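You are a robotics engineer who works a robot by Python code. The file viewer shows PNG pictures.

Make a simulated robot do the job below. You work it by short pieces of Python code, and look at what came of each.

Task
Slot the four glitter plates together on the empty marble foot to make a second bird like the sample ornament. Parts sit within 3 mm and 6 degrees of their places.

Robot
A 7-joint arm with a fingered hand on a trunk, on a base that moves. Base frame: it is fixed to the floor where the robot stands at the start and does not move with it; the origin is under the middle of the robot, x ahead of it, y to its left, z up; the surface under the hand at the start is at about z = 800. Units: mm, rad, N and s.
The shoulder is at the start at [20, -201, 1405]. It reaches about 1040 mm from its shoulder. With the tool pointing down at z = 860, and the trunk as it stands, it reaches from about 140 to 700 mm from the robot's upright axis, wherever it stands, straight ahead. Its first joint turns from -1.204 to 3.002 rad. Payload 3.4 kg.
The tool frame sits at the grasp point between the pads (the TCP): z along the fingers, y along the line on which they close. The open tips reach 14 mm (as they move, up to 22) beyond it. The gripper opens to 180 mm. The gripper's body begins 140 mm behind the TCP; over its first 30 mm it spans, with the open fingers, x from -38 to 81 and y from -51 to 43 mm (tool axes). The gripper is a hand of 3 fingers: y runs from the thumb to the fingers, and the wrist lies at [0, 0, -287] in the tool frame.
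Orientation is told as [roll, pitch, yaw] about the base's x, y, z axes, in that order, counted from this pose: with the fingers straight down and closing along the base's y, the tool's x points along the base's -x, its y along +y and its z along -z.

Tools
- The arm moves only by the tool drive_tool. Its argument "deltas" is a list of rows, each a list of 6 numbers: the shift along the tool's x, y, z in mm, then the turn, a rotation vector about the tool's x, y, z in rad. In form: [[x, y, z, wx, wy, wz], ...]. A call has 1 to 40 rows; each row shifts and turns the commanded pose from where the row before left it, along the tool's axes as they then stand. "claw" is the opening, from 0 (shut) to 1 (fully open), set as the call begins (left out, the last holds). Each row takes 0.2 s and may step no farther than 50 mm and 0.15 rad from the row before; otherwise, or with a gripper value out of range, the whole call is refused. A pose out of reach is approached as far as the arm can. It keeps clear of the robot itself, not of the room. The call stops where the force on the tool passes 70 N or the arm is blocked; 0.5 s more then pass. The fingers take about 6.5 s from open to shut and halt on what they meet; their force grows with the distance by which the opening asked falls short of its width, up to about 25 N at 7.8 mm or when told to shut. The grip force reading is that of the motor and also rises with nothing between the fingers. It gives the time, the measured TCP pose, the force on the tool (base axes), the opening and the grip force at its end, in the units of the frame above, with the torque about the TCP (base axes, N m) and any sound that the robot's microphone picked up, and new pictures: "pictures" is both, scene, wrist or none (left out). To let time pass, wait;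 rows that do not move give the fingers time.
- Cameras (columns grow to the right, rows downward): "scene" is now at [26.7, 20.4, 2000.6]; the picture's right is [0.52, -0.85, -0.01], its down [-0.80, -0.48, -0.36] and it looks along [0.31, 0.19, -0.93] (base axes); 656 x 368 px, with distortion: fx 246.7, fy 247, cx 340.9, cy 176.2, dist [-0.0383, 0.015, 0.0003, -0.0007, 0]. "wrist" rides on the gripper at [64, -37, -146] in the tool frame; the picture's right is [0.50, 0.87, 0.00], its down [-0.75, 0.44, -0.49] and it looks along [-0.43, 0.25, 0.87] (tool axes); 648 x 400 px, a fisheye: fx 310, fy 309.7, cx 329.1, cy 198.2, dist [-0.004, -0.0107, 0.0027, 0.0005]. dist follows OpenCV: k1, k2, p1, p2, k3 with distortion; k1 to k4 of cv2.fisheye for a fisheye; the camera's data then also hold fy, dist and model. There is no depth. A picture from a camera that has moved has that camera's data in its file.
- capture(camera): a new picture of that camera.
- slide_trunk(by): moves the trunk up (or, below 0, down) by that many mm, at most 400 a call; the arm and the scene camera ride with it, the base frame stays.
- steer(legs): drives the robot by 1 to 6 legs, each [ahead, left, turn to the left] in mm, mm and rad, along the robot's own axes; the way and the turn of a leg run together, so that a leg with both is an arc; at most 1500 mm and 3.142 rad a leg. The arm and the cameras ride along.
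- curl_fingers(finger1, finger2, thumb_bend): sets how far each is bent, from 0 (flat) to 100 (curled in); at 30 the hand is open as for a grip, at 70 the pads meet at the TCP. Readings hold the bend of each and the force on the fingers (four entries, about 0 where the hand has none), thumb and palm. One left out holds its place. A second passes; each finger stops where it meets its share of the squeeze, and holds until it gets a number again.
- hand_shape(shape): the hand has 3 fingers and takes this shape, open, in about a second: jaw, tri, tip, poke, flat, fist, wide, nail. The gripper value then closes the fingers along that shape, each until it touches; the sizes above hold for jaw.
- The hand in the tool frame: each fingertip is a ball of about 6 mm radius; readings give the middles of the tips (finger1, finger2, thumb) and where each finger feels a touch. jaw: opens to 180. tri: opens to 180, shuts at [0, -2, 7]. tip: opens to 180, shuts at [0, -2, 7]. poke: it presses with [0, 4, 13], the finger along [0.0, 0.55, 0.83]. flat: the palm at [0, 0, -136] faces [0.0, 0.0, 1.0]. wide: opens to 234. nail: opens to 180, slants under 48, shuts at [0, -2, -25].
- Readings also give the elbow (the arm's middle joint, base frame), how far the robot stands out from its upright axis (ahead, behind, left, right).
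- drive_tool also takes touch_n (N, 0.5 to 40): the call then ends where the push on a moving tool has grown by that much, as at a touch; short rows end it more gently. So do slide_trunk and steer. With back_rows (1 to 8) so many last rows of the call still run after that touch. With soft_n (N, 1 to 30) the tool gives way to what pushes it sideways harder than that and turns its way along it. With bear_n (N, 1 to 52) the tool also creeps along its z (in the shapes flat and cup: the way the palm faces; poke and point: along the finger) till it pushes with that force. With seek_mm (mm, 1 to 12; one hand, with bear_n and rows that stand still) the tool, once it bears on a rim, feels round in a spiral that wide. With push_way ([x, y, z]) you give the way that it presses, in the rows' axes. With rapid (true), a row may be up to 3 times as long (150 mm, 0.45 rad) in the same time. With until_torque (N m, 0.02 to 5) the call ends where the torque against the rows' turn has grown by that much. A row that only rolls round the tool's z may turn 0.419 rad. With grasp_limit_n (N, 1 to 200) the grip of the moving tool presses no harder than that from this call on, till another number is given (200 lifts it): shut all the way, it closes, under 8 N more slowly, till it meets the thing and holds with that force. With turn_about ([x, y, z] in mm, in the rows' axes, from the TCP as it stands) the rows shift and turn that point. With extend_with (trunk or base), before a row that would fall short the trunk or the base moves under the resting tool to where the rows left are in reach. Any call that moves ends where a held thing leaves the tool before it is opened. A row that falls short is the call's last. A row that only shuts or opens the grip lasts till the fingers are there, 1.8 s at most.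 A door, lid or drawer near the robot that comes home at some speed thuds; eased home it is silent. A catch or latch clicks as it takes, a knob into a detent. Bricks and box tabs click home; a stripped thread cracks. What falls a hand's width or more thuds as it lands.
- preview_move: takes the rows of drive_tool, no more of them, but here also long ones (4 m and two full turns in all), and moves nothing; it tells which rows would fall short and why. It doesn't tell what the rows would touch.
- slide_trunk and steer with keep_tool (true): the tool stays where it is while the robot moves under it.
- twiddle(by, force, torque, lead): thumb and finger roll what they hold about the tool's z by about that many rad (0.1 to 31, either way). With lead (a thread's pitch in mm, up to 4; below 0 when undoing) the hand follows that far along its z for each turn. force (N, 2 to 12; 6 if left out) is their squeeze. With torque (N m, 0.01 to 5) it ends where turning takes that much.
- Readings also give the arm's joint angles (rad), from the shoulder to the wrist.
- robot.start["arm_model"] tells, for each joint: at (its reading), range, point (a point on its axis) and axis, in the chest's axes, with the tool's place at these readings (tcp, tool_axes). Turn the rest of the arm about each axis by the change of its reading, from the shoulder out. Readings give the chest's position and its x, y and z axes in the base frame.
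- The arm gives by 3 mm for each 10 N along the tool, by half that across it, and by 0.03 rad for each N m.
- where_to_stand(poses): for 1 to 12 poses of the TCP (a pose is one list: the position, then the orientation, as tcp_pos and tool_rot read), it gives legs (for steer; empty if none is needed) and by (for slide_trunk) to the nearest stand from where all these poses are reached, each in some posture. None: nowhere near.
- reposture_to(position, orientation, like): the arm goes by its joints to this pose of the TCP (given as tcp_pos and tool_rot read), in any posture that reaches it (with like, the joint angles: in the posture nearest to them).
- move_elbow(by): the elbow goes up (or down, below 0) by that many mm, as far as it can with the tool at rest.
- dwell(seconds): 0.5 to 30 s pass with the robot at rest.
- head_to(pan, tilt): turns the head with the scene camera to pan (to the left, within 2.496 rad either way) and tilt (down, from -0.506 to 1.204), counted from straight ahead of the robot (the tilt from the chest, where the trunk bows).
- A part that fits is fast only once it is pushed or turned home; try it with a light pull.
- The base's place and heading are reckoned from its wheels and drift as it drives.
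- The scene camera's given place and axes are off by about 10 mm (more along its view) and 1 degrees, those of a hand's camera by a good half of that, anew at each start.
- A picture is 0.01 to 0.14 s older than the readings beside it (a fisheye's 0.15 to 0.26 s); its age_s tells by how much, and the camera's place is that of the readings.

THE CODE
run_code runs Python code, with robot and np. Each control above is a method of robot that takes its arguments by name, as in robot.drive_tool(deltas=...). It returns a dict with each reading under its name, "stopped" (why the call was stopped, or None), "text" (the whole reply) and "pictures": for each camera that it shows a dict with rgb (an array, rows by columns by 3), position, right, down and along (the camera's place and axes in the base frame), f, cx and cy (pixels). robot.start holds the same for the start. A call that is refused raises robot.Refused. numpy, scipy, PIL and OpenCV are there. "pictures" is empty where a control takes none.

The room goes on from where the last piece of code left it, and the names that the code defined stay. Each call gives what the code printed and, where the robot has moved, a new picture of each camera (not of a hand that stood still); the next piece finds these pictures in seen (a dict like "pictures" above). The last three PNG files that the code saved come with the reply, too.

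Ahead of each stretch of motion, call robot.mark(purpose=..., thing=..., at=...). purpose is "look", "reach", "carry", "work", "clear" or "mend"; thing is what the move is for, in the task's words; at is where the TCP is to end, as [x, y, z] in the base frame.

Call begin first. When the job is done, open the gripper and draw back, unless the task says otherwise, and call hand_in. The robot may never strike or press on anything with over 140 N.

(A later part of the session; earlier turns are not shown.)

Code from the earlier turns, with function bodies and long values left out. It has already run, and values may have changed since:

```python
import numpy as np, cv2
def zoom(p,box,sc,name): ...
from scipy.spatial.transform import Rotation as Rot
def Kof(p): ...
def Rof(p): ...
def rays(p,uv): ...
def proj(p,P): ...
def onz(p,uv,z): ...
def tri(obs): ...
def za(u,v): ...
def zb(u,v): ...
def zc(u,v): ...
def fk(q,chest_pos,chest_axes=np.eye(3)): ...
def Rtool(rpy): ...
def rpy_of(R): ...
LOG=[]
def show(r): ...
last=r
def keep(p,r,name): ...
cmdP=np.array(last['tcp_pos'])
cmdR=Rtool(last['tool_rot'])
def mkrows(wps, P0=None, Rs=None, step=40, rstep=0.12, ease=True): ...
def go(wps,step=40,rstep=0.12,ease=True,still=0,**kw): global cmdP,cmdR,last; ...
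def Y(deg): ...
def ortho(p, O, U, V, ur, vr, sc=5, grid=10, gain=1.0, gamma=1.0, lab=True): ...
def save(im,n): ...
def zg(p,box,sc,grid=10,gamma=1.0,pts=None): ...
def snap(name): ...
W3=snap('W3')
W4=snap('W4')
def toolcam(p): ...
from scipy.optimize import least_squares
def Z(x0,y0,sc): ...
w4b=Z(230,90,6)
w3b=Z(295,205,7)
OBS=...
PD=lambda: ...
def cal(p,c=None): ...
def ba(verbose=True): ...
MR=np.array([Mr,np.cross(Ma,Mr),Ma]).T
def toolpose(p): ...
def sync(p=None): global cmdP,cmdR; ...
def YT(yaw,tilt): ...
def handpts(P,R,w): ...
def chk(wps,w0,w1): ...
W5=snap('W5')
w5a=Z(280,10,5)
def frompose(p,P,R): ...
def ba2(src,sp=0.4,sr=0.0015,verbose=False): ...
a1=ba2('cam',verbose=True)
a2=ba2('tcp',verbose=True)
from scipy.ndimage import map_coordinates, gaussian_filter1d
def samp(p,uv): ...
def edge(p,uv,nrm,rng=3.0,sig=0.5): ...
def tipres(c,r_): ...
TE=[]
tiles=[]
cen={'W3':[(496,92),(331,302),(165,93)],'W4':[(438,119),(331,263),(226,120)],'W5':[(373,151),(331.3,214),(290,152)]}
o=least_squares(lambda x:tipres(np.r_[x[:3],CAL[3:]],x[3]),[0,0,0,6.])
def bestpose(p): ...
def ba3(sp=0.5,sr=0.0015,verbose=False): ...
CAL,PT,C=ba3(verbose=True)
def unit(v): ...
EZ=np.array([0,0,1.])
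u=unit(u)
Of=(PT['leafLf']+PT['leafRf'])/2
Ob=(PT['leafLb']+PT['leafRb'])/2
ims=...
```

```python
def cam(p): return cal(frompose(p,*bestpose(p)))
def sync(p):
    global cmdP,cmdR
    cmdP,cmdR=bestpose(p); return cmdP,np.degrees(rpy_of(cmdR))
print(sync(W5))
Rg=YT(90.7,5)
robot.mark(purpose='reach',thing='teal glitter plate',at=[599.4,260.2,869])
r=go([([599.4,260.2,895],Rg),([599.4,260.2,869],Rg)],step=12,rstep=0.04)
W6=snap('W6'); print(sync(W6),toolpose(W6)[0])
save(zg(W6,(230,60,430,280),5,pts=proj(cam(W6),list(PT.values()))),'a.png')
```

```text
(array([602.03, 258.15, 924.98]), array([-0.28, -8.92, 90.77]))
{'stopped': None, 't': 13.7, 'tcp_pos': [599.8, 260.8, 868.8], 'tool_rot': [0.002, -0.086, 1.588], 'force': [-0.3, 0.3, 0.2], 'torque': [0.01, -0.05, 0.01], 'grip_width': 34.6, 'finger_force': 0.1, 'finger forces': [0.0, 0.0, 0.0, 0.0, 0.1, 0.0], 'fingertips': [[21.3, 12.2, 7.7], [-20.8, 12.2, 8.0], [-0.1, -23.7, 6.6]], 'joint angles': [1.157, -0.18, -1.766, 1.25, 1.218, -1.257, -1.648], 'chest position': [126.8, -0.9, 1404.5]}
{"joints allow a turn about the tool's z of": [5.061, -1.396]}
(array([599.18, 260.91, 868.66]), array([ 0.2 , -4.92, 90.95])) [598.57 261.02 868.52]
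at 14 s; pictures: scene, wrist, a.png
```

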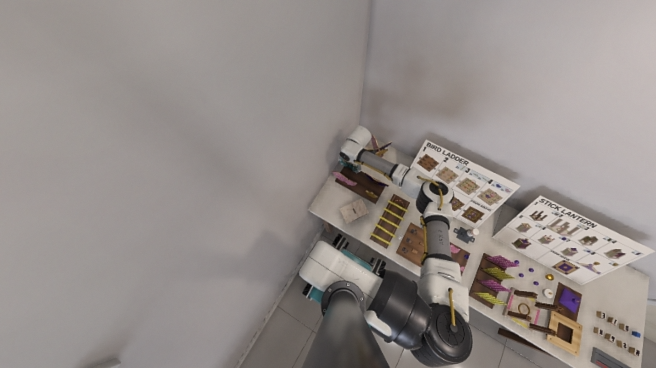

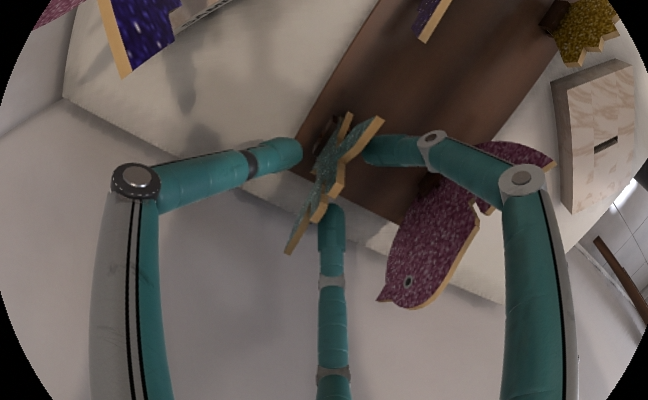

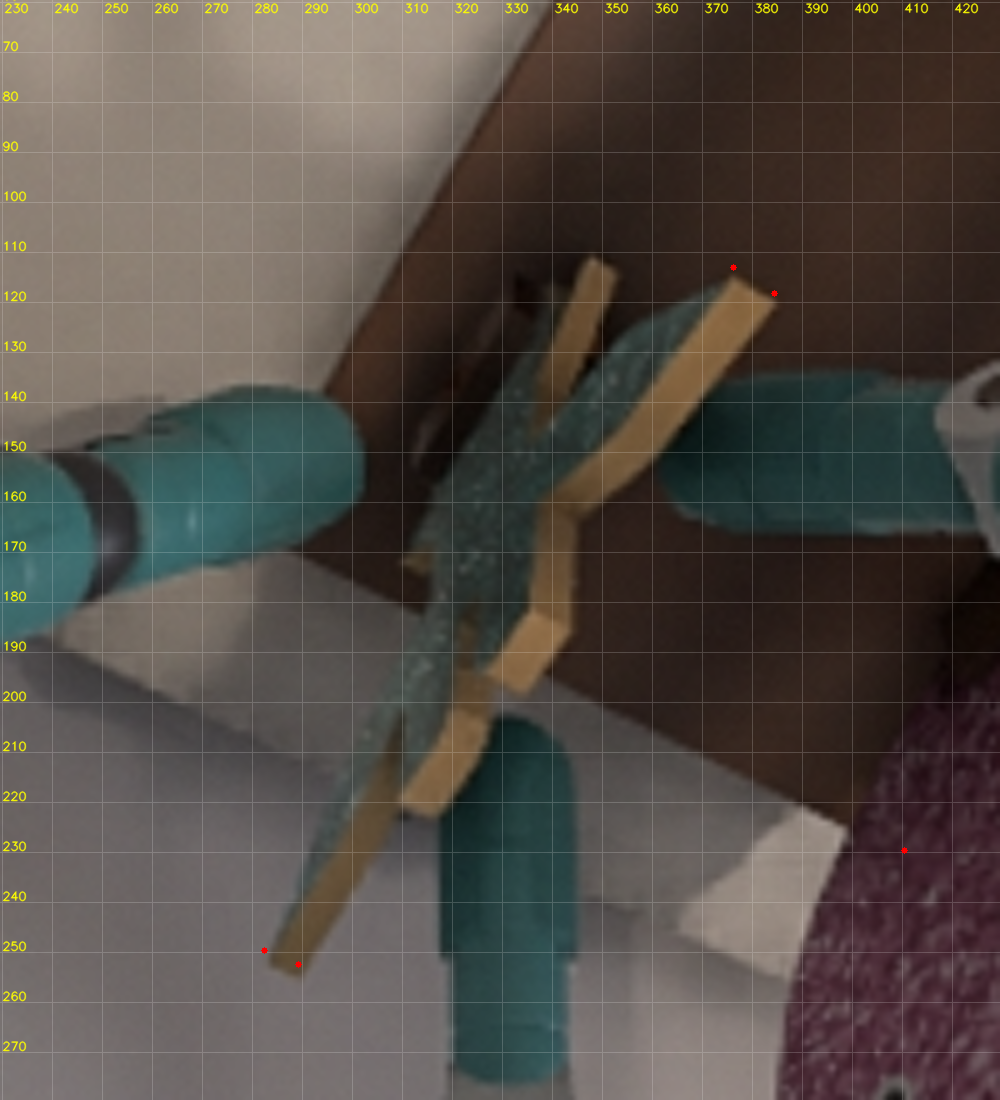

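```python
def hold(n=1,**kw):
    global last
    r=robot.drive_tool(deltas=[[0]*6]*n,**kw); last=r; LOG.append({k:v for k,v in r.items() if k!='pictures'}); show(r); return r
r=hold(2,claw=0)
W7=snap('W7'); print(sync(W7),toolpose(W7)[0])
save(zg(W7,(230,60,430,280),5,pts=proj(cam(W7),list(PT.values()))),'a.png')
```

```text
{'stopped': None, 't': 15.6, 'tcp_pos': [599.6, 260.8, 868.8], 'tool_rot': [0.003, -0.086, 1.586], 'force': [-0.9, -0.2, -0.3], 'torque': [-0.01, 0.05, 0.01], 'grip_width': 3.2, 'finger_force': 24.6, 'finger forces': [0.1, 0.0, 0.0, 0.0, 25.7, 0.1], 'fingertips': [[3.4, 3.8, 6.2], [-1.7, 3.9, 6.3], [0.1, -7.1, 6.7]], 'joint angles': [1.157, -0.178, -1.766, 1.25, 1.218, -1.257, -1.648], 'chest position': [125.8, -1.9, 1403.1]}
{'mean force': [-0.18, -0.02, -0.17], 'touch': [None, None, [0.2, -4.1, 6.0]], "joints allow a turn about the tool's z of": [5.061, -1.396]}
(array([599.02, 260.86, 868.66]), array([ 0.24, -4.92, 90.88])) [598.45 260.93 868.53]
at 16 s; pictures: scene, wrist, a.png
```

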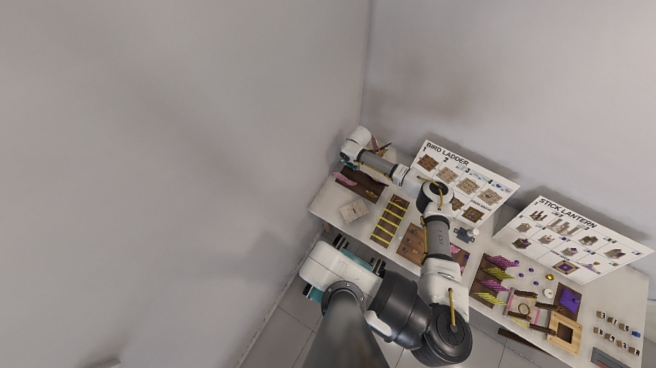

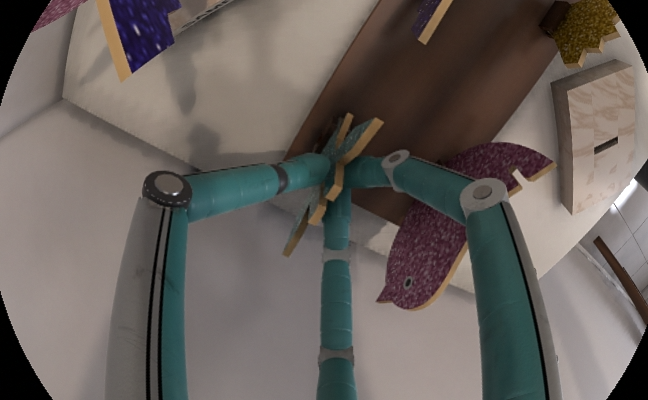

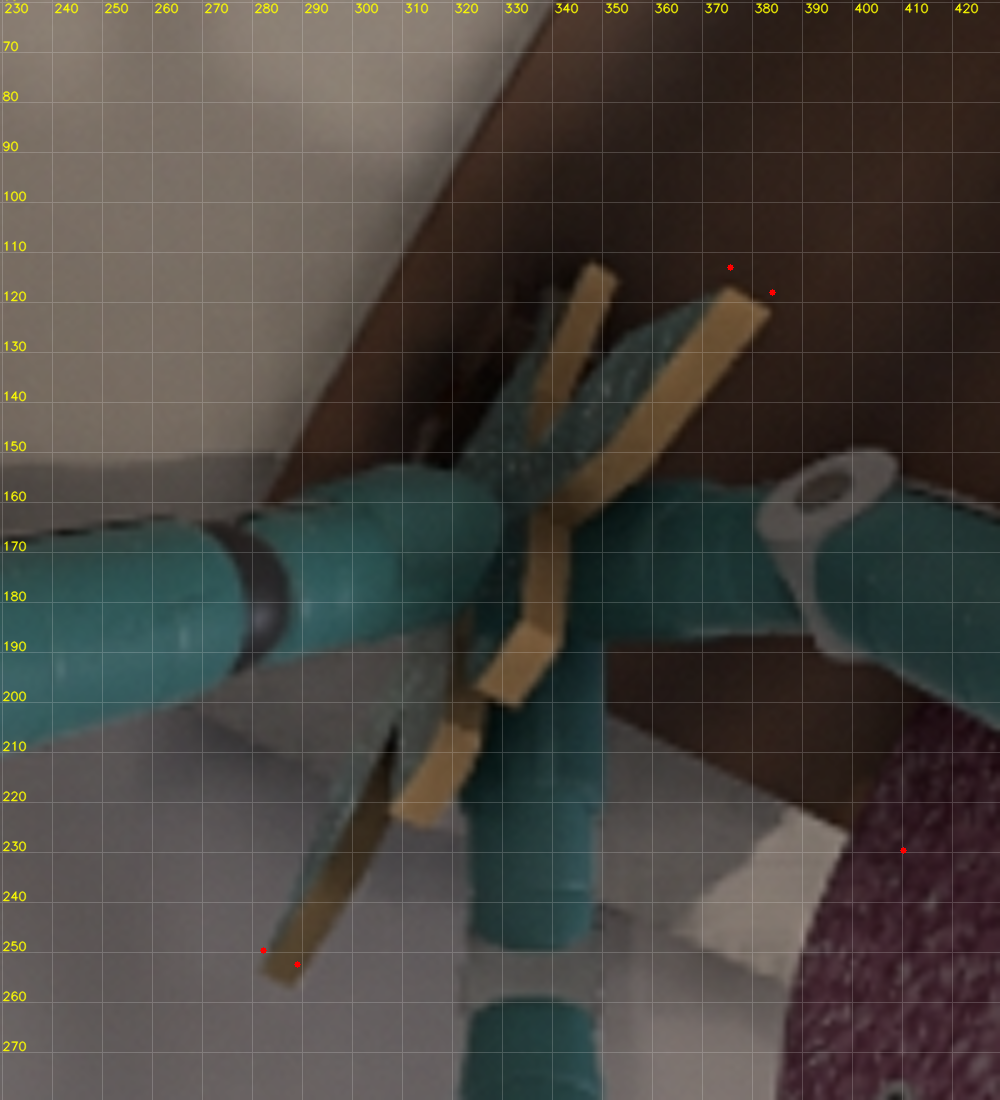

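```python
robot.mark(purpose='carry',thing='teal glitter plate',at=[414,134,869])
P=cmdP.copy();R=cmdR.copy(); Pg_teal,Rg_teal=P.copy(),R.copy()
def line(dzs,d=EZ):
    return [[float(x) for x in cmdR.T@(np.array(d)*dz)]+[0,0,0] for dz in dzs]
def drive(rows,**kw):
    global last,cmdP,cmdR
    r=robot.drive_tool(deltas=rows,**kw); last=r; LOG.append({k:v for k,v in r.items() if k!='pictures'}); show(r)
    cmdP=np.array(r['tcp_pos']);cmdR=Rtool(r['tool_rot']); return r
r=drive(line([3,5,7,10,15,20,22,20,10]))
W8=snap('W8'); print(sync(W8),toolpose(W8)[0])
save(np.hstack([zg(p,(270,80,400,270),5,gamma=0.8) for p in(W7,W8)]),'a.png')
```

```text
{'stopped': None, 't': 18.0, 'tcp_pos': [599.7, 260.2, 982.0], 'tool_rot': [0.001, -0.088, 1.586], 'force': [0.3, -0.8, -0.2], 'torque': [0.0, 0.01, 0.02], 'grip_width': 3.2, 'finger_force': 25.0, 'finger forces': [0.1, 0.0, 0.0, 0.1, 26.2, 0.0], 'fingertips': [[8.7, -0.7, 7.1], [5.2, 3.7, 3.8], [0.1, -6.2, 5.3]], 'joint angles': [1.307, -0.129, -1.651, 1.438, 1.316, -1.408, -1.567], 'chest position': [126.0, -2.0, 1403.4]}
{'touch': [None, None, [1.9, -3.5, 5.0]], "joints allow a turn about the tool's z of": [5.061, -1.396]}
(array([599.39, 260.54, 981.41]), array([ 0.08, -4.98, 90.87])) [599.09 260.88 980.81]
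at 18 s; pictures: scene, wrist, a.png
```

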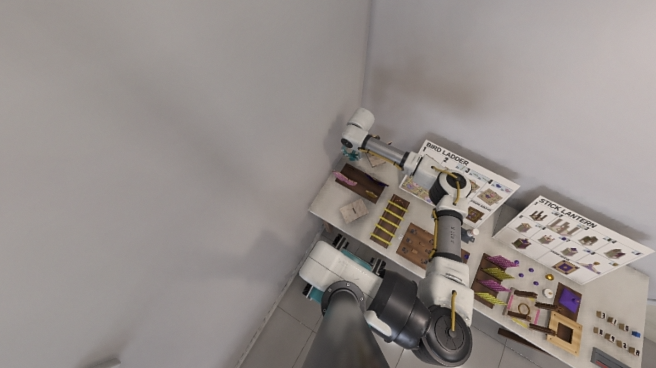

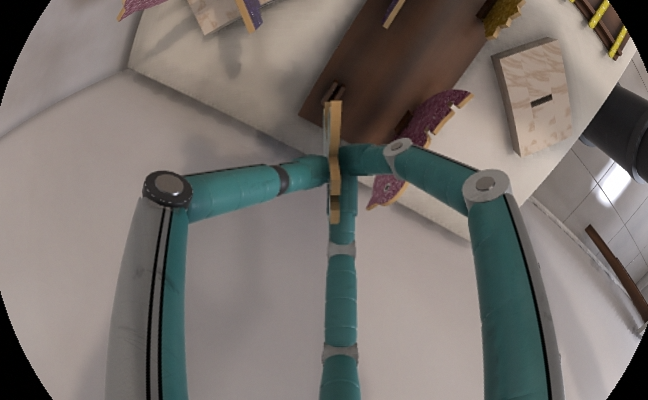

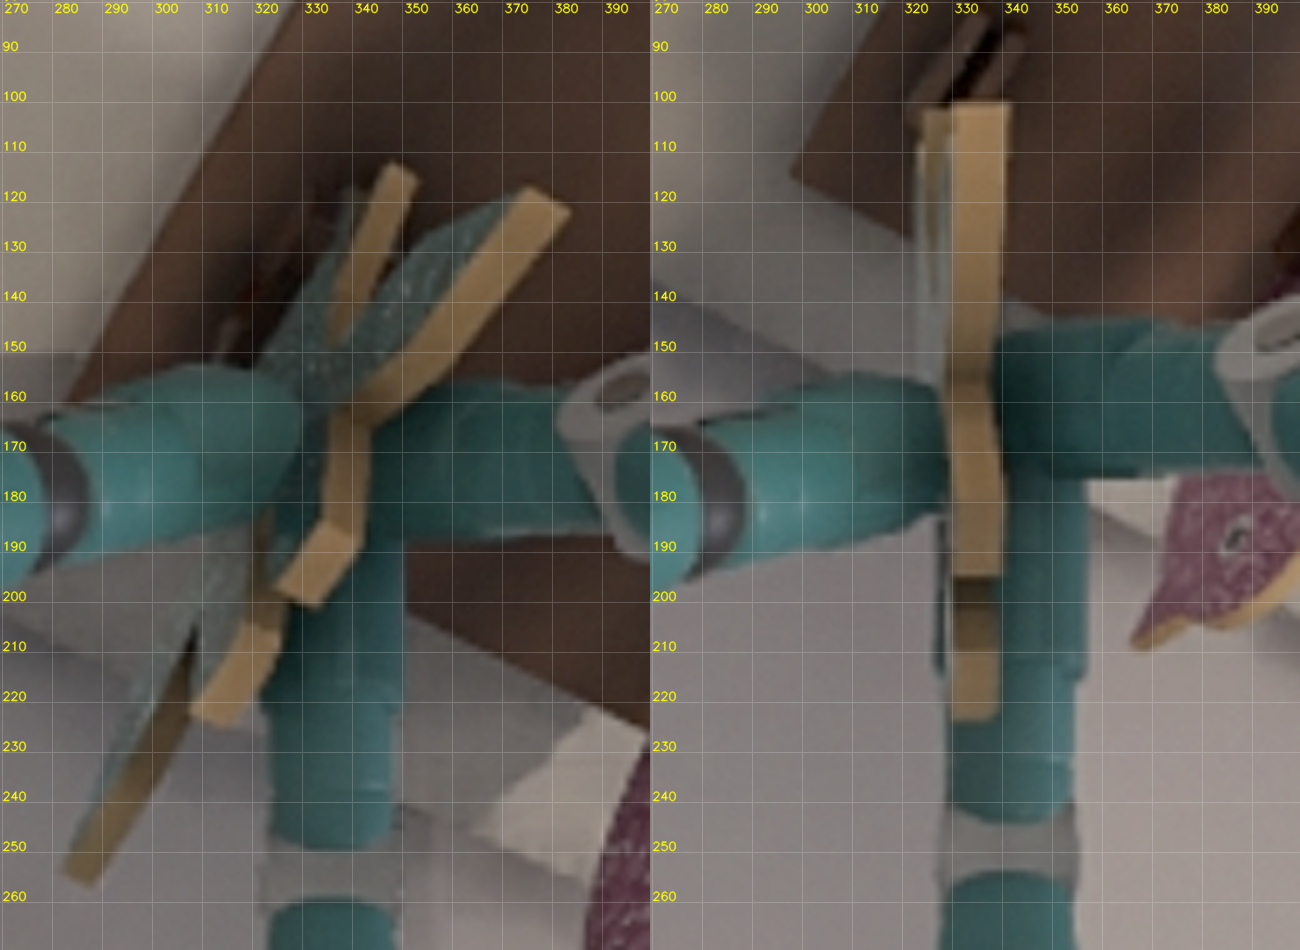

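```python
w6=Z(230,60,5)
for k,v in {'leafRb':(735,275),'leafRf':(777,303),'leafLb':(267,961),'leafLf':(301,979)}.items(): OBS[k]['W6']=w6(*v)
OBS['shRb']={'W6':w6(592,256),'W5':w5a(367,379),'W4':w4b(212,485)}
OBS['shRf']={'W6':w6(619,272),'W5':w5a(391,393),'W4':w4b(239,479)}
OBS['pRob']={'W6':w6(536,612),'W5':w5a(318,623),'W4':w4b(177,768)}
OBS['pRof']={'W6':w6(573,633),'W5':w5a(347,640),'W4':w4b(203,760)}
OBS['pRib']={'W6':w6(487,676),'W5':w5a(275,673),'W4':w4b(199,813)}
OBS['pRif']={'W6':w6(524,695),'W5':w5a(305,690),'W4':w4b(225,805)}
OBS['pLob']={'W6':w6(398,800),'W5':w5a(216,770),'W4':w4b(253,903)}
OBS['pLof']={'W6':w6(436,820),'W5':w5a(245,786),'W4':w4b(279,895),'W3':w3b(424,858)}
def tiles(p,q,pts,h=14,sc=8,cols=5,gamma=0.8):
    ims=[];org=[]
    pad=np.pad(p['rgb'],((40,40),(40,40),(0,0)))
    for n,X in pts.items():
        u,v=np.round(proj(q,X)[0]).astype(int)
        if not(0<=u<648 and 0<=v<400): continue
        im=cv2.resize(pad[v-h+40:v+h+40,u-h+40:u+h+40],None,fx=sc,fy=sc,interpolation=cv2.INTER_CUBIC).astype(float)
        lo,hi=np.percentile(im,0.5),np.percentile(im,99.5); im=(np.clip((im-lo*0.7)/(hi*1.1-lo*0.7),0,1)**gamma*255).astype(np.uint8)
        cv2.putText(im,n,(3,14),0,0.5,(255,255,0),1,cv2.LINE_AA); im[-1]=0; im[:,-1]=0
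        ims.append(im);org.append((u-h,v-h))
    while len(ims)%cols: ims.append(ims[0]*0)
    T=2*h*sc
    def back(X,Y_):
        i=int(Y_//T)*cols+int(X//T); return ((X%T)/sc-.5+org[i][0],(Y_%T)/sc-.5+org[i][1])
    return np.vstack([np.hstack(ims[i:i+cols]) for i in range(0,len(ims),cols)]),back
sel={k:PT[k] for k in('fA','fB','fD','s1','s3','tailb','beakf','wLf','swL','tabc')}
im,b6=tiles(W6,cam(W6),sel);save(im,'a.png')
im,b8=tiles(W8,cam(W8),sel);save(im,'b.png')
save(np.hstack([zg(W8,(310,90,360,170),12,gamma=0.8),zg(W8,(310,160,360,240),12,gamma=0.8)]),'c.png')
```

```text
at 18 s; pictures: a.png, b.png, c.png
```

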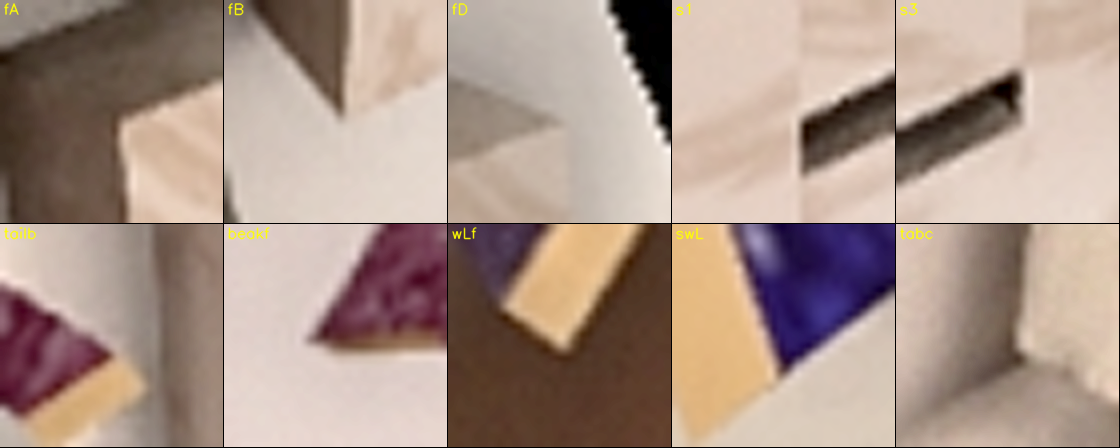

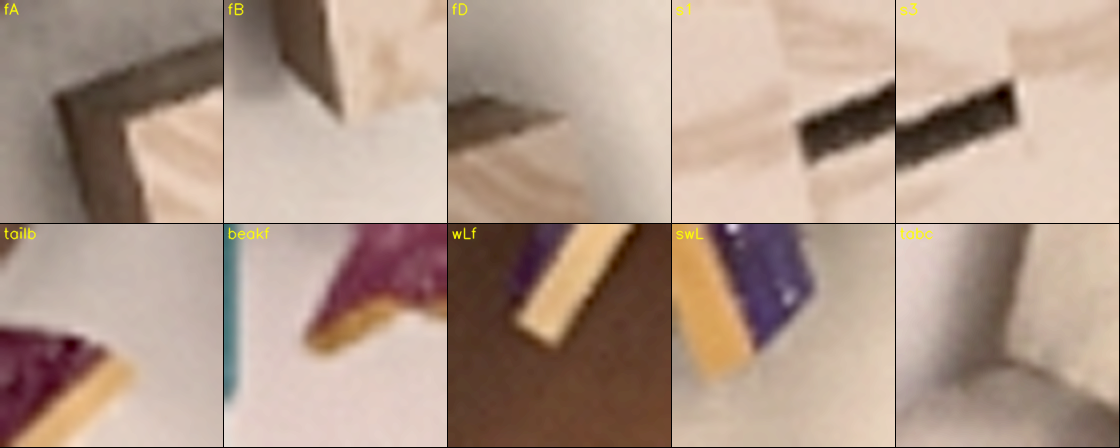

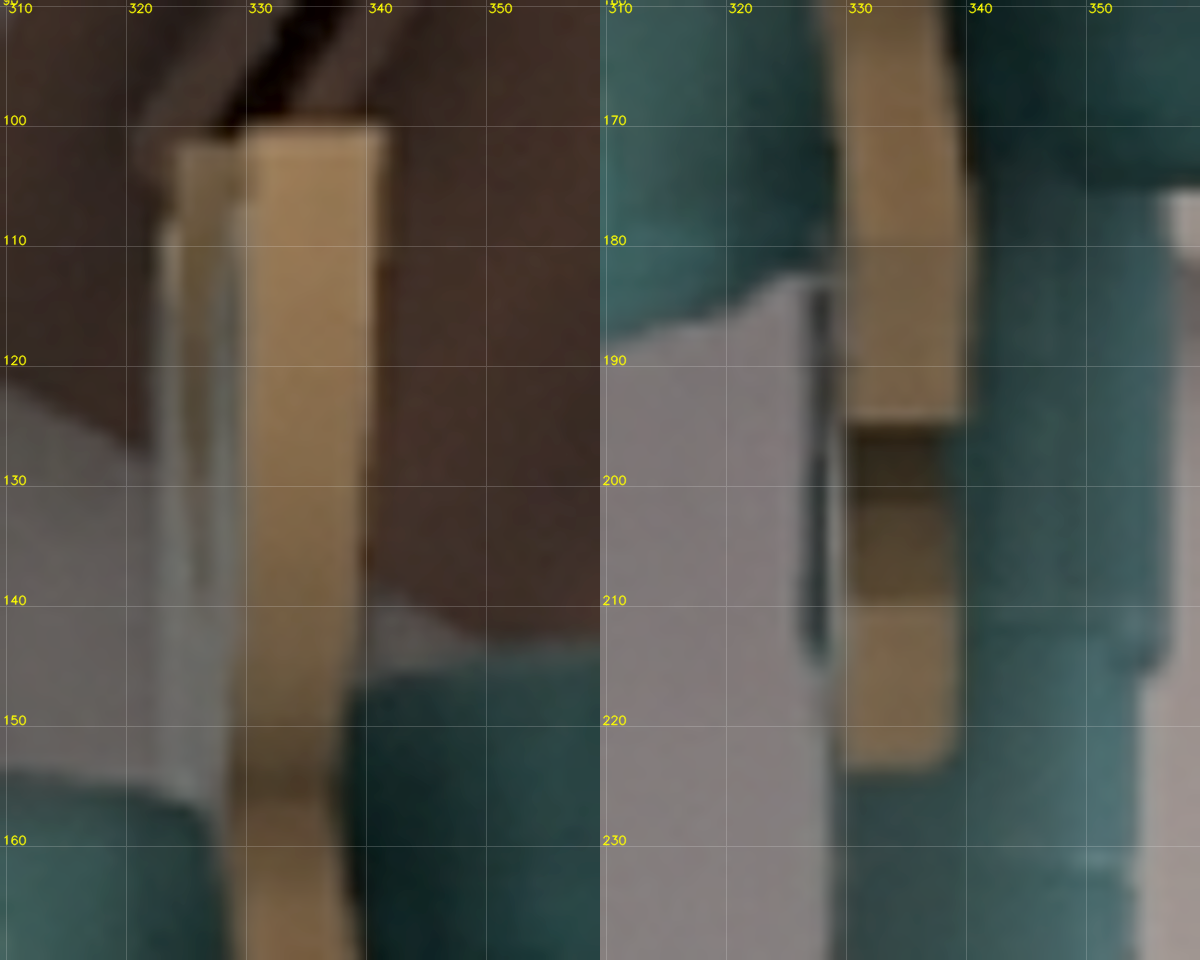

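```python
for k,v in {'fA':(119,122),'fB':(344,122),'fD':(564,124),'s1':(801,123),'s2':(803,177),'s3':(1023,122),'s4':(1021,68),'tailb':(114,354),'tailf':(149,386),'wLf':(566,357),'swL':(781,378),'tabc':(1018,355)}.items(): OBS[k]['W6']=b6(*v)
for k,v in {'fA':(124,121),'fB':(344,126),'fD':(570,114),'s1':(796,123),'s2':(808,166),'s3':(1020,121),'s4':(1011,78),'tailb':(111,351),'tailf':(135,371),'wLf':(554,350),'swL':(757,358),'tabc':(1005,361)}.items(): OBS[k]['W8']=b8(*v)
import inspect
def ba3(sp=0.5,sr=0.0015,verbose=False,prior=([-4,0,4.],[2,2,3.])):
    D=PD(); names=list(OBS); ks=sorted(set(k for n in names for k in OBS[n]))
    base={k:bestpose(D[k]) for k in ks}
    X0=np.array([tri([(cam(D[k]),uv) for k,uv in OBS[n].items()])[0] for n in names]); m=6+6*len(ks)
    idx={k:[i for i,n in enumerate(names) if k in OBS[n]] for k in ks}; UV={k:np.array([OBS[names[i]][k] for i in idx[k]]) for k in ks}
    def cams(x): return {k:cal(frompose(D[k],base[k][0]+x[6+6*j:9+6*j],Rot.from_rotvec(x[9+6*j:12+6*j]).as_matrix()@base[k][1]),x[:6]) for j,k in enumerate(ks)}
    def res(x):
        C=cams(x); X=x[m:].reshape(-1,3)
        out=[(MR@x[:3]-prior[0])/prior[1],x[3:6]/0.008,(x[6:m].reshape(-1,6)/np.r_[[sp]*3,[sr]*3]).ravel()]
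        for k in ks: out.append(((proj(C[k],X[idx[k]])-UV[k])/0.3).ravel())
        return np.concatenate(out)
    o=least_squares(res,np.r_[CAL,np.zeros(m-6),X0.ravel()],loss='soft_l1',f_scale=2,x_scale='jac')
    cov=np.linalg.inv(o.jac.T@o.jac)
    print('cost',round(o.cost,1),'cal',MR@o.x[:3],np.degrees(o.x[3:6]),'sd',np.sqrt(np.diag(MR@cov[:3,:3]@MR.T)))
    for j,k in enumerate(ks): print(' ',k,o.x[6+6*j:9+6*j],np.degrees(o.x[9+6*j:12+6*j]))
    C=cams(o.x); PT={n:o.x[m+3*i:m+3+3*i] for i,n in enumerate(names)}
    if verbose:
        for n in names: print(n,PT[n],'max res',round(max(np.abs(proj(C[k],PT[n])[0]-uv).max() for k,uv in OBS[n].items()),1),len(OBS[n]))
    return o.x[:6],PT,C
CAL,PT,C=ba3(verbose=True)
save(zg(seen['scene'],(325,125,385,180),14),'a.png')
```

```text
cost 99.8 cal [-4.2   0.53  5.2 ] [-0.42  0.02  0.42] sd [0.78 0.86 2.93]
  W2 [-0.04  0.18  0.4 ] [ 0.1  -0.01  0.1 ]
  W3 [ 0.21 -0.61  0.61] [-0.03  0.02  0.11]
  W4 [-0.33  0.47  0.29] [ 0.06 -0.01  0.12]
  W5 [ 0.32  0.72 -0.  ] [-0.03  0.11 -0.16]
  W6 [ 0.47 -0.1  -0.34] [-0.02 -0.05 -0.07]
  W8 [-0.72 -0.67 -1.64] [ 0.02 -0.12 -0.14]
fA [488.09 133.56 824.38] max res 0.5 6
fB [385.68 198.2  823.57] max res 0.6 6
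fD [445.04  65.77 824.45] max res 0.4 5
s1 [426.45 143.36 824.04] max res 0.4 6
s2 [420.65 146.78 824.26] max res 0.5 6
s3 [404.32 120.65 824.21] max res 0.4 5
s4 [410.11 117.07 824.01] max res 0.5 5
rc2 [501.48 299.57 809.07] max res 0.3 3
leafRf [600.34 216.6  884.61] max res 0.4 5
leafLf [599.38 304.88 884.45] max res 0.6 5
tailb [524.65 182.41 892.32] max res 0.4 5
beakf [518.23 329.61 867.84] max res 0.3 4
wRf [602.73  44.12 868.44] max res 0.0 2
wLf [600.68 180.66 868.49] max res 0.3 5
sfA [738.8  120.84 820.14] max res 0.2 2
sfA0 [732.77 120.01 804.64] max res 0.5 3
sfB [670.14 168.7  825.12] max res 0.1 2
sfB0 [672.07 169.53 800.93] max res 0.1 2
sfC [741.72 264.07 826.03] max res 0.2 3
swL [671.9  218.02 945.87] max res 1.1 6
swR [780.05 136.03 945.93] max res 0.2 3
tabc [832.86 341.32 804.72] max res 0.9 5
leafRb [604.47 216.57 884.42] max res 0.4 3
leafLb [603.45 305.2  883.98] max res 0.2 3
tailf [520.75 182.23 892.53] max res 0.9 5
fD0 [444.76  65.66 802.14] max res 0.2 2
shRb [604.4  236.36 827.15] max res 0.4 3
shRf [600.21 236.8  826.03] max res 0.1 3
pRob [603.54 248.51 891.03] max res 0.4 3
pRof [599.66 248.71 890.87] max res 0.7 3
pRib [604.02 256.35 891.2 ] max res 0.6 3
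pRif [600.09 256.5  890.98] max res 0.6 3
pLob [603.84 272.47 891.14] max res 0.5 3
pLof [599.6  272.88 890.73] max res 0.7 4
at 18 s; pictures: a.png
```

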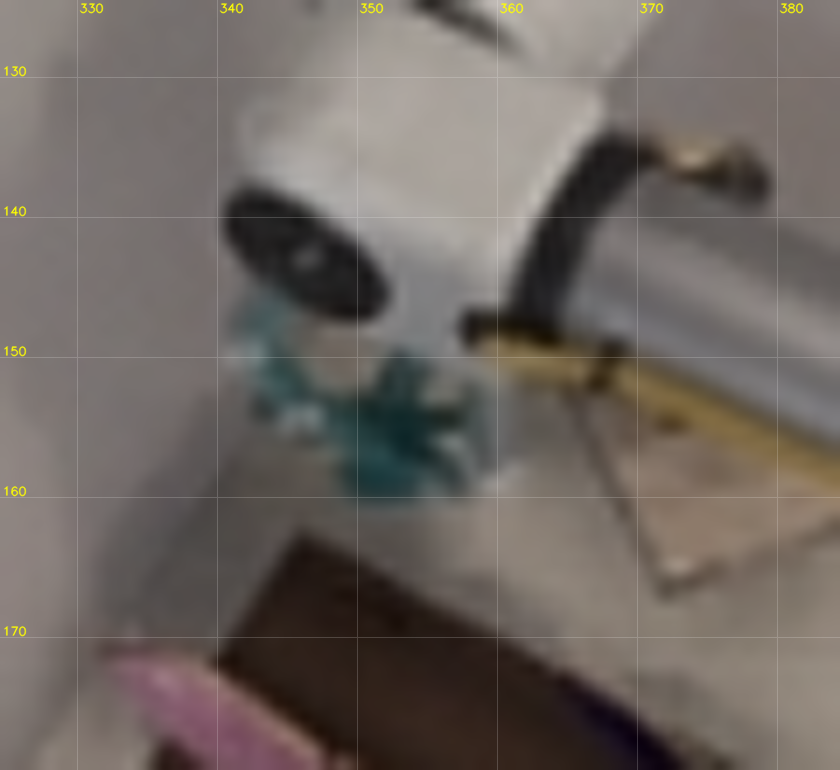

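```python
zl=Z(310,90,12); zr=lambda X,Y_:Z(310,160,12)(X-600,Y_)
# teal local: (a along +L, b = front(+)/back(-), h up), origin on axis at leaf-tip height
TM={'leafRb':(-44.2,-2,0),'leafRf':(-44.2,2,0),'leafLb':(44.2,-2,0),'leafLf':(44.2,2,0),'shRb':(-24,-2,-58),'shRf':(-24,2,-58),'shLb':(24,-2,-58),
'pRob':(-12,-2,6.5),'pRof':(-12,2,6.5),'pRib':(-4.2,-2,6.5),'pRif':(-4.2,2,6.5),'pLib':(4.2,-2,6.5),'pLif':(4.2,2,6.5),'pLob':(12,-2,6.5),'pLof':(12,2,6.5)}
def qtool(p): return cal(frompose(p,np.zeros(3),np.eye(3)))
def fitpose(q,M,ob,P0,R0_,prior=None):
    X=np.array([M[k] for k in ob],float);UV=np.array(list(ob.values()))
    def pose(x): return P0+x[:3],Rot.from_rotvec(x[3:]).as_matrix()@R0_
    def res(x):
        P,R=pose(x); e=((proj(q,X@R.T+P)-UV)/0.3).ravel()
        return e if prior is None else np.r_[e,prior(P,R)]
    o=least_squares(res,np.zeros(6),loss='soft_l1',f_scale=2,x_scale='jac')
    sd=np.sqrt(np.diag(np.linalg.inv(o.jac.T@o.jac)))
    print('cost',round(o.cost,1),'sd',sd[:3],np.degrees(sd[3:]),{k:tuple(np.round(o.fun[2*i:2*i+2]*0.3,1).tolist()) for i,k in enumerate(ob)})
    return pose(o.x)
Rt0=Rot.from_euler('z',90.7,degrees=True).as_matrix();Pt0=np.array([601.9,260.8,884.4])
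P6,R6=bestpose(W6)
Ph,Rh=R6.T@(Pt0-P6),R6.T@Rt0; print(Ph,Rh)
print(fitpose(qtool(W6),TM,{k:OBS[k]['W6'] for k in TM if k in OBS},Ph,Rh))
ob8={'leafRb':zl(245,121),'leafRf':zl(388,121),'shRb':zl(176,143),'pRib':zr(845,421),'pRif':zr(968,421),'pLib':zr(846,603),'pLif':zr(962,603),'pLob':zr(843,771),'pLof':zr(955,771)}
Ph8,Rh8=fitpose(qtool(W8),TM,ob8,Ph,Rot.from_euler('z',-30,degrees=True).as_matrix()@Rh)
print(Ph8,Rh8)
print('tips in plate frame',(W8['tips']-Ph8)@Rh8,(W7['tips']-Ph)@Rh)
print('tab bottom in tool',Ph8+Rh8@[0,0,-76])
print('proj leafL',proj(qtool(W8),Ph8+Rh8@TM['leafLb']),'tab',proj(qtool(W8),Ph8+Rh8@[-15,-2,-76]),'root',proj(qtool(W8),Ph8+Rh8@[-12,-2,-10]))
print('world R',cmdR@Rh8)
```

```text
[ -1.19  -2.66 -15.7 ] [[-1.   -0.   -0.09]
 [-0.    1.    0.  ]
 [ 0.09  0.   -1.  ]]
cost 10.0 sd [0.11 0.08 0.24] [0.14 0.12 0.1 ] {'leafRb': (0.3, 0.3), 'leafRf': (0.0, -0.3), 'leafLb': (0.0, 0.3), 'leafLf': (-0.1, -0.4), 'shRb': (-0.2, -0.0), 'shRf': (0.2, 0.1), 'pRob': (-0.9, -0.2), 'pRof': (-0.2, -0.3), 'pRib': (-0.2, 0.1), 'pRif': (0.3, 0.3), 'pLob': (0.3, 0.3), 'pLof': (0.3, -0.2)}
(array([ -1.15,  -2.22, -16.23]), array([[-1.  , -0.01, -0.09],
       [-0.01,  1.  ,  0.  ],
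       [ 0.09,  0.01, -1.  ]]))
cost 12.1 sd [0.11 0.08 0.26] [0.19 0.18 0.19] {'leafRb': (0.7, -0.1), 'leafRf': (-0.7, -0.1), 'shRb': (0.0, 0.0), 'pRib': (0.5, 0.2), 'pRif': (-0.3, 0.0), 'pLib': (0.2, 0.5), 'pLif': (-0.4, 0.2), 'pLob': (0.3, -0.2), 'pLof': (-0.3, -0.5)}
[  2.26  -0.29 -18.41] [[-0.87  0.49 -0.07]
 [ 0.48  0.87  0.1 ]
 [ 0.11  0.05 -0.99]]
tips in plate frame [[ -2.9    4.14 -25.83]
 [  1.89   6.07 -21.85]
 [  1.69  -4.97 -23.97]] [[ -2.73   6.52 -22.19]
 [  2.36   6.64 -21.86]
 [  0.65  -4.36 -22.45]]
tab bottom in tool [ 7.81 -7.95 57.  ]
proj leafL [[328.73 260.15]] tab [[323.  105.8]] root [[328.52 159.87]]
world R [[-0.5  -0.86 -0.1 ]
 [ 0.87 -0.5  -0.01]
 [-0.04 -0.09  0.99]]
at 18 s; pictures: none, as the robot has not moved
```

```python
SC=np.mean([PT[k] for k in('s1','s2','s3','s4')],0)
d1=PT['fA']-PT['fD'];d2=PT['fB']-PT['fA']
ang=(np.degrees(np.arctan2(d1[1],d1[0]))+np.degrees(np.arctan2(d2[1],d2[0]))-90)/2;print(SC,ang,(PT['fB']+PT['fD'])/2)
def RZ(a): return Rot.from_euler('z',a,degrees=True).as_matrix()
def toolfor(Pw,Rw,Ph,Rh):
    R=Rw@Rh.T; return np.array(Pw)-R@Ph,R
Pt,Rt=toolfor([SC[0],SC[1],912],RZ(ang),Ph8,Rh8);print(Pt,np.degrees(rpy_of(Rt)))
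wps=[([450,155,978],Rt),(Pt+[0,0,35],Rt),(Pt,Rt)]
print(robot.preview_move(deltas=mkrows(wps))['text'])
robot.mark(purpose='carry',thing='teal glitter plate',at=[float(x) for x in Pt])
r=go(wps,step=25,rstep=0.13)
W9=snap('W9'); print(sync(W9),toolpose(W9)[0])
save(np.hstack([zg(W9,(310,70,360,150),12,gamma=0.8),zg(W9,(310,160,360,240),12,gamma=0.8)]),'a.png')
sel={k:PT[k] for k in('fA','fB','fD','s3','tailb','beakf','rc2','wLf')}; sel['fC']=PT['fB']+PT['fD']-PT['fA']
im,b9=tiles(W9,cam(W9),sel);save(im,'b.png')
```

```text
[415.38 131.97 824.13] 57.663216479926504 [415.36 131.98 824.01]
[417.54 135.55 893.92] [ 5.8  -4.19 28.11]
every row is in reach
fingertips at the last pose, as now bent (base frame): [[410.0, 131.0, 886.0], [411.0, 136.0, 889.0], [421.0, 130.0, 887.0]]
{'stopped': None, 't': 21.3, 'tcp_pos': [416.2, 134.7, 894.6], 'tool_rot': [0.097, -0.068, 0.491], 'force': [0.3, -0.2, -0.1], 'torque': [0.03, 0.01, 0.01], 'grip_width': 3.6, 'finger_force': 24.6, 'finger forces': [0.0, 0.0, 0.0, 0.0, 26.6, 0.0], 'fingertips': [[8.7, -0.7, 7.1], [4.9, 3.9, 2.8], [0.1, -6.2, 5.3]], 'joint angles': [0.995, 0.237, -1.796, 2.129, 0.848, -1.485, -0.11], 'chest position': [125.8, -2.9, 1404.2]}
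{'touch': [None, None, [1.3, -4.2, 5.3]], "joints allow a turn about the tool's z of": [4.014, -3.491]}
(array([416.32, 135.16, 894.04]), array([ 5.57, -3.95, 28.09])) [416.45 135.61 893.49]
at 21 s; pictures: scene, wrist, a.png, b.png
```

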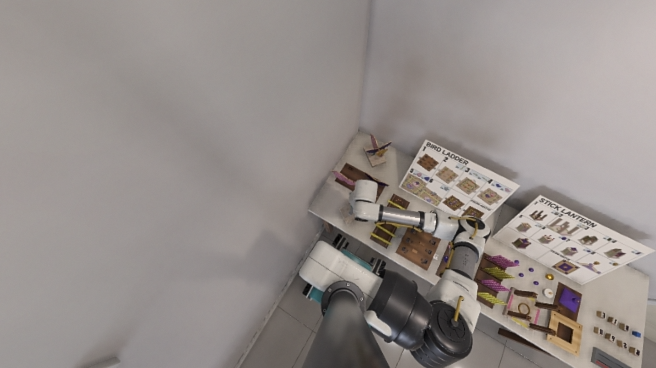

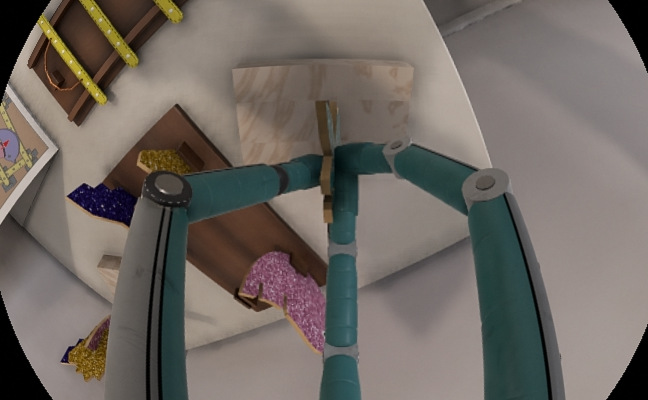

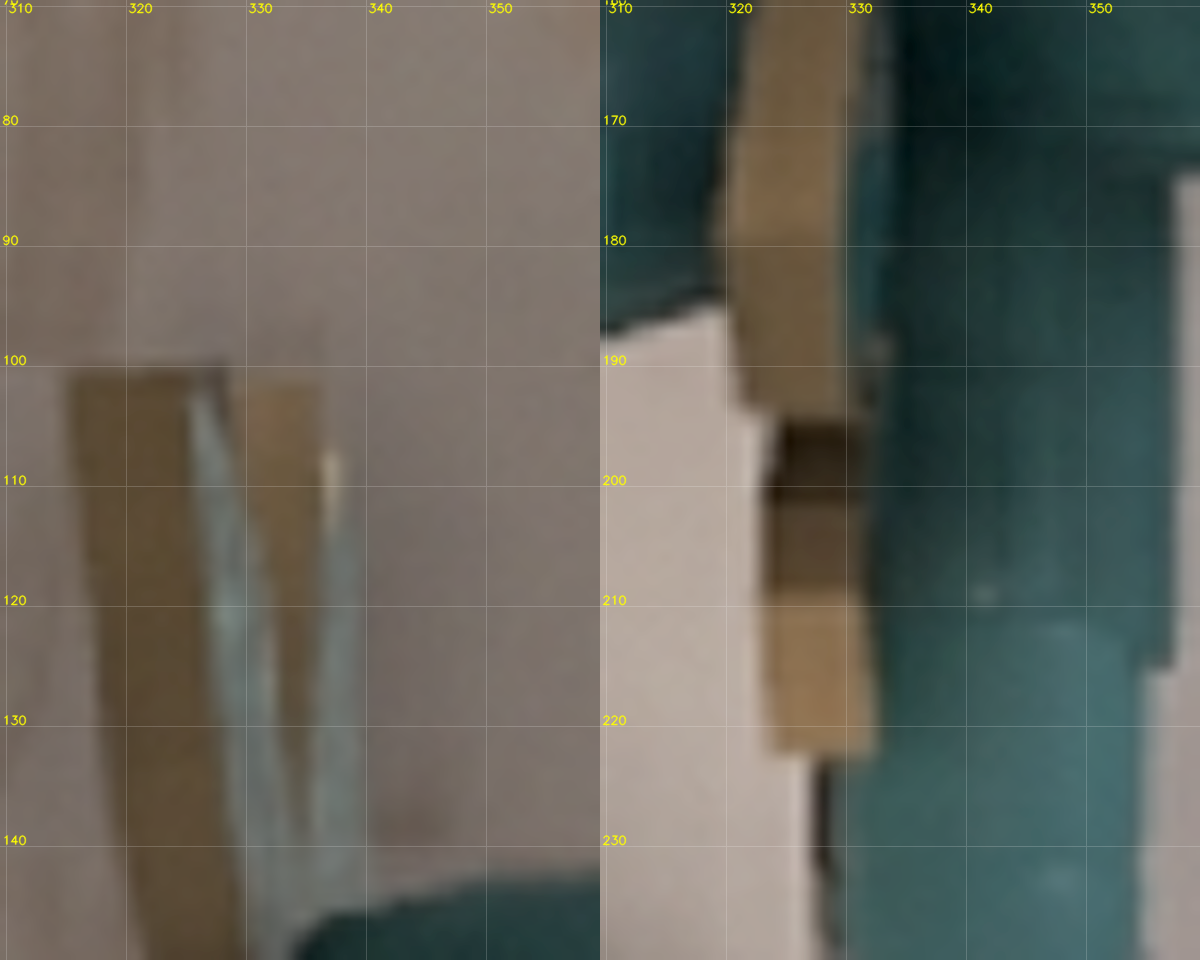

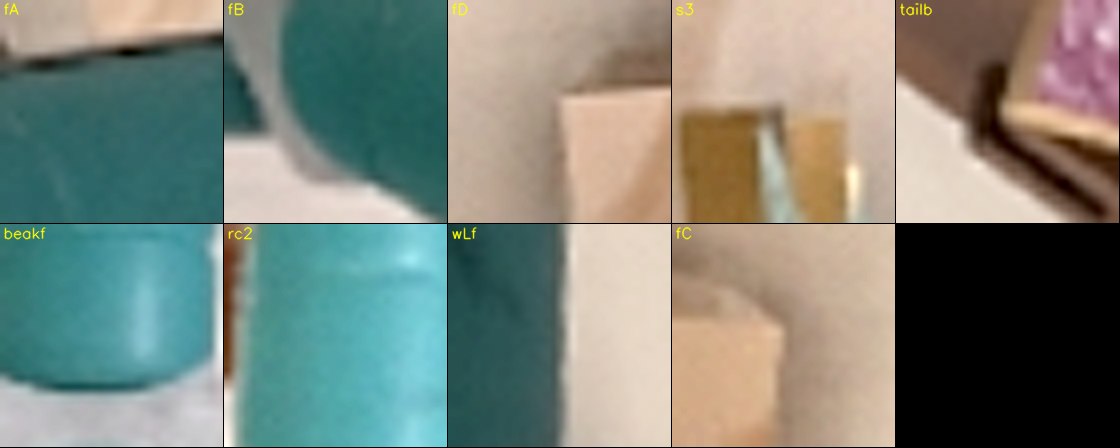

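```python
zl=Z(310,70,12)
ob9={'leafRb':zl(66,372),'leafRf':zl(190,370),'shRf':zl(324,380),'shRb':zl(238,381),'pRib':zr(742,415),'pRif':zr(853,419),'pLib':zr(756,592),'pLif':zr(866,592),'pLob':zr(768,756),'pLof':zr(878,756)}
Ph9,Rh9=fitpose(qtool(W9),TM,ob9,Ph8,Rh8)
print(Ph9,Rh9)
print('tips in plate frame',(W9['tips']-Ph9)@Rh9)
print('world R',cmdR@Rh9,'tab bottom',cmdP+cmdR@(Ph9+Rh9@[0,0,-76]))
r=robot.dwell(seconds=1.0);last=r;show(r)
W10=snap('W10')
save(np.hstack([zg(p,(300,90,365,240),8,gamma=0.8) for p in(W9,W10)]),'a.png')
```

```text
cost 4.7 sd [0.11 0.07 0.25] [0.14 0.14 0.12] {'leafRb': (0.1, 0.1), 'leafRf': (0.0, -0.1), 'shRf': (-0.1, -0.1), 'shRb': (0.1, 0.1), 'pRib': (-0.1, 0.0), 'pRif': (-0.2, -0.3), 'pLib': (0.2, 0.4), 'pLif': (-0.1, 0.4), 'pLob': (0.4, -0.2), 'pLof': (-0.2, -0.2)}
[  0.35  -2.47 -16.71] [[-0.83  0.54 -0.14]
 [ 0.54  0.84 -0.01]
 [ 0.12 -0.09 -0.99]]
tips in plate frame [[ -3.2    3.93 -24.79]
 [  1.96   6.11 -20.02]
 [  0.74  -5.16 -21.71]]
world R [[ 0.47 -0.87  0.12]
 [ 0.88  0.47 -0.06]
 [-0.01  0.13  0.99]] tab bottom [408.06 135.16 835.02]
{'stopped': None, 't': 22.3, 'tcp_pos': [416.5, 134.6, 894.4], 'tool_rot': [0.097, -0.068, 0.491], 'force': [-0.3, -0.2, -0.5], 'torque': [0.0, 0.02, 0.0], 'grip_width': 3.6, 'finger_force': 24.7, 'finger forces': [0.0, 0.0, 0.1, 0.0, 26.6, 0.0], 'fingertips': [[8.7, -0.7, 7.1], [4.9, 3.9, 2.8], [0.1, -6.2, 5.3]], 'joint angles': [0.995, 0.237, -1.796, 2.129, 0.848, -1.484, -0.11], 'chest position': [125.8, -2.9, 1404.2]}
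{'mean force': [0.03, -0.14, -0.04], 'touch': [None, None, [2.3, -3.7, 5.6]]}
at 22 s; pictures: scene, wrist, a.png
```

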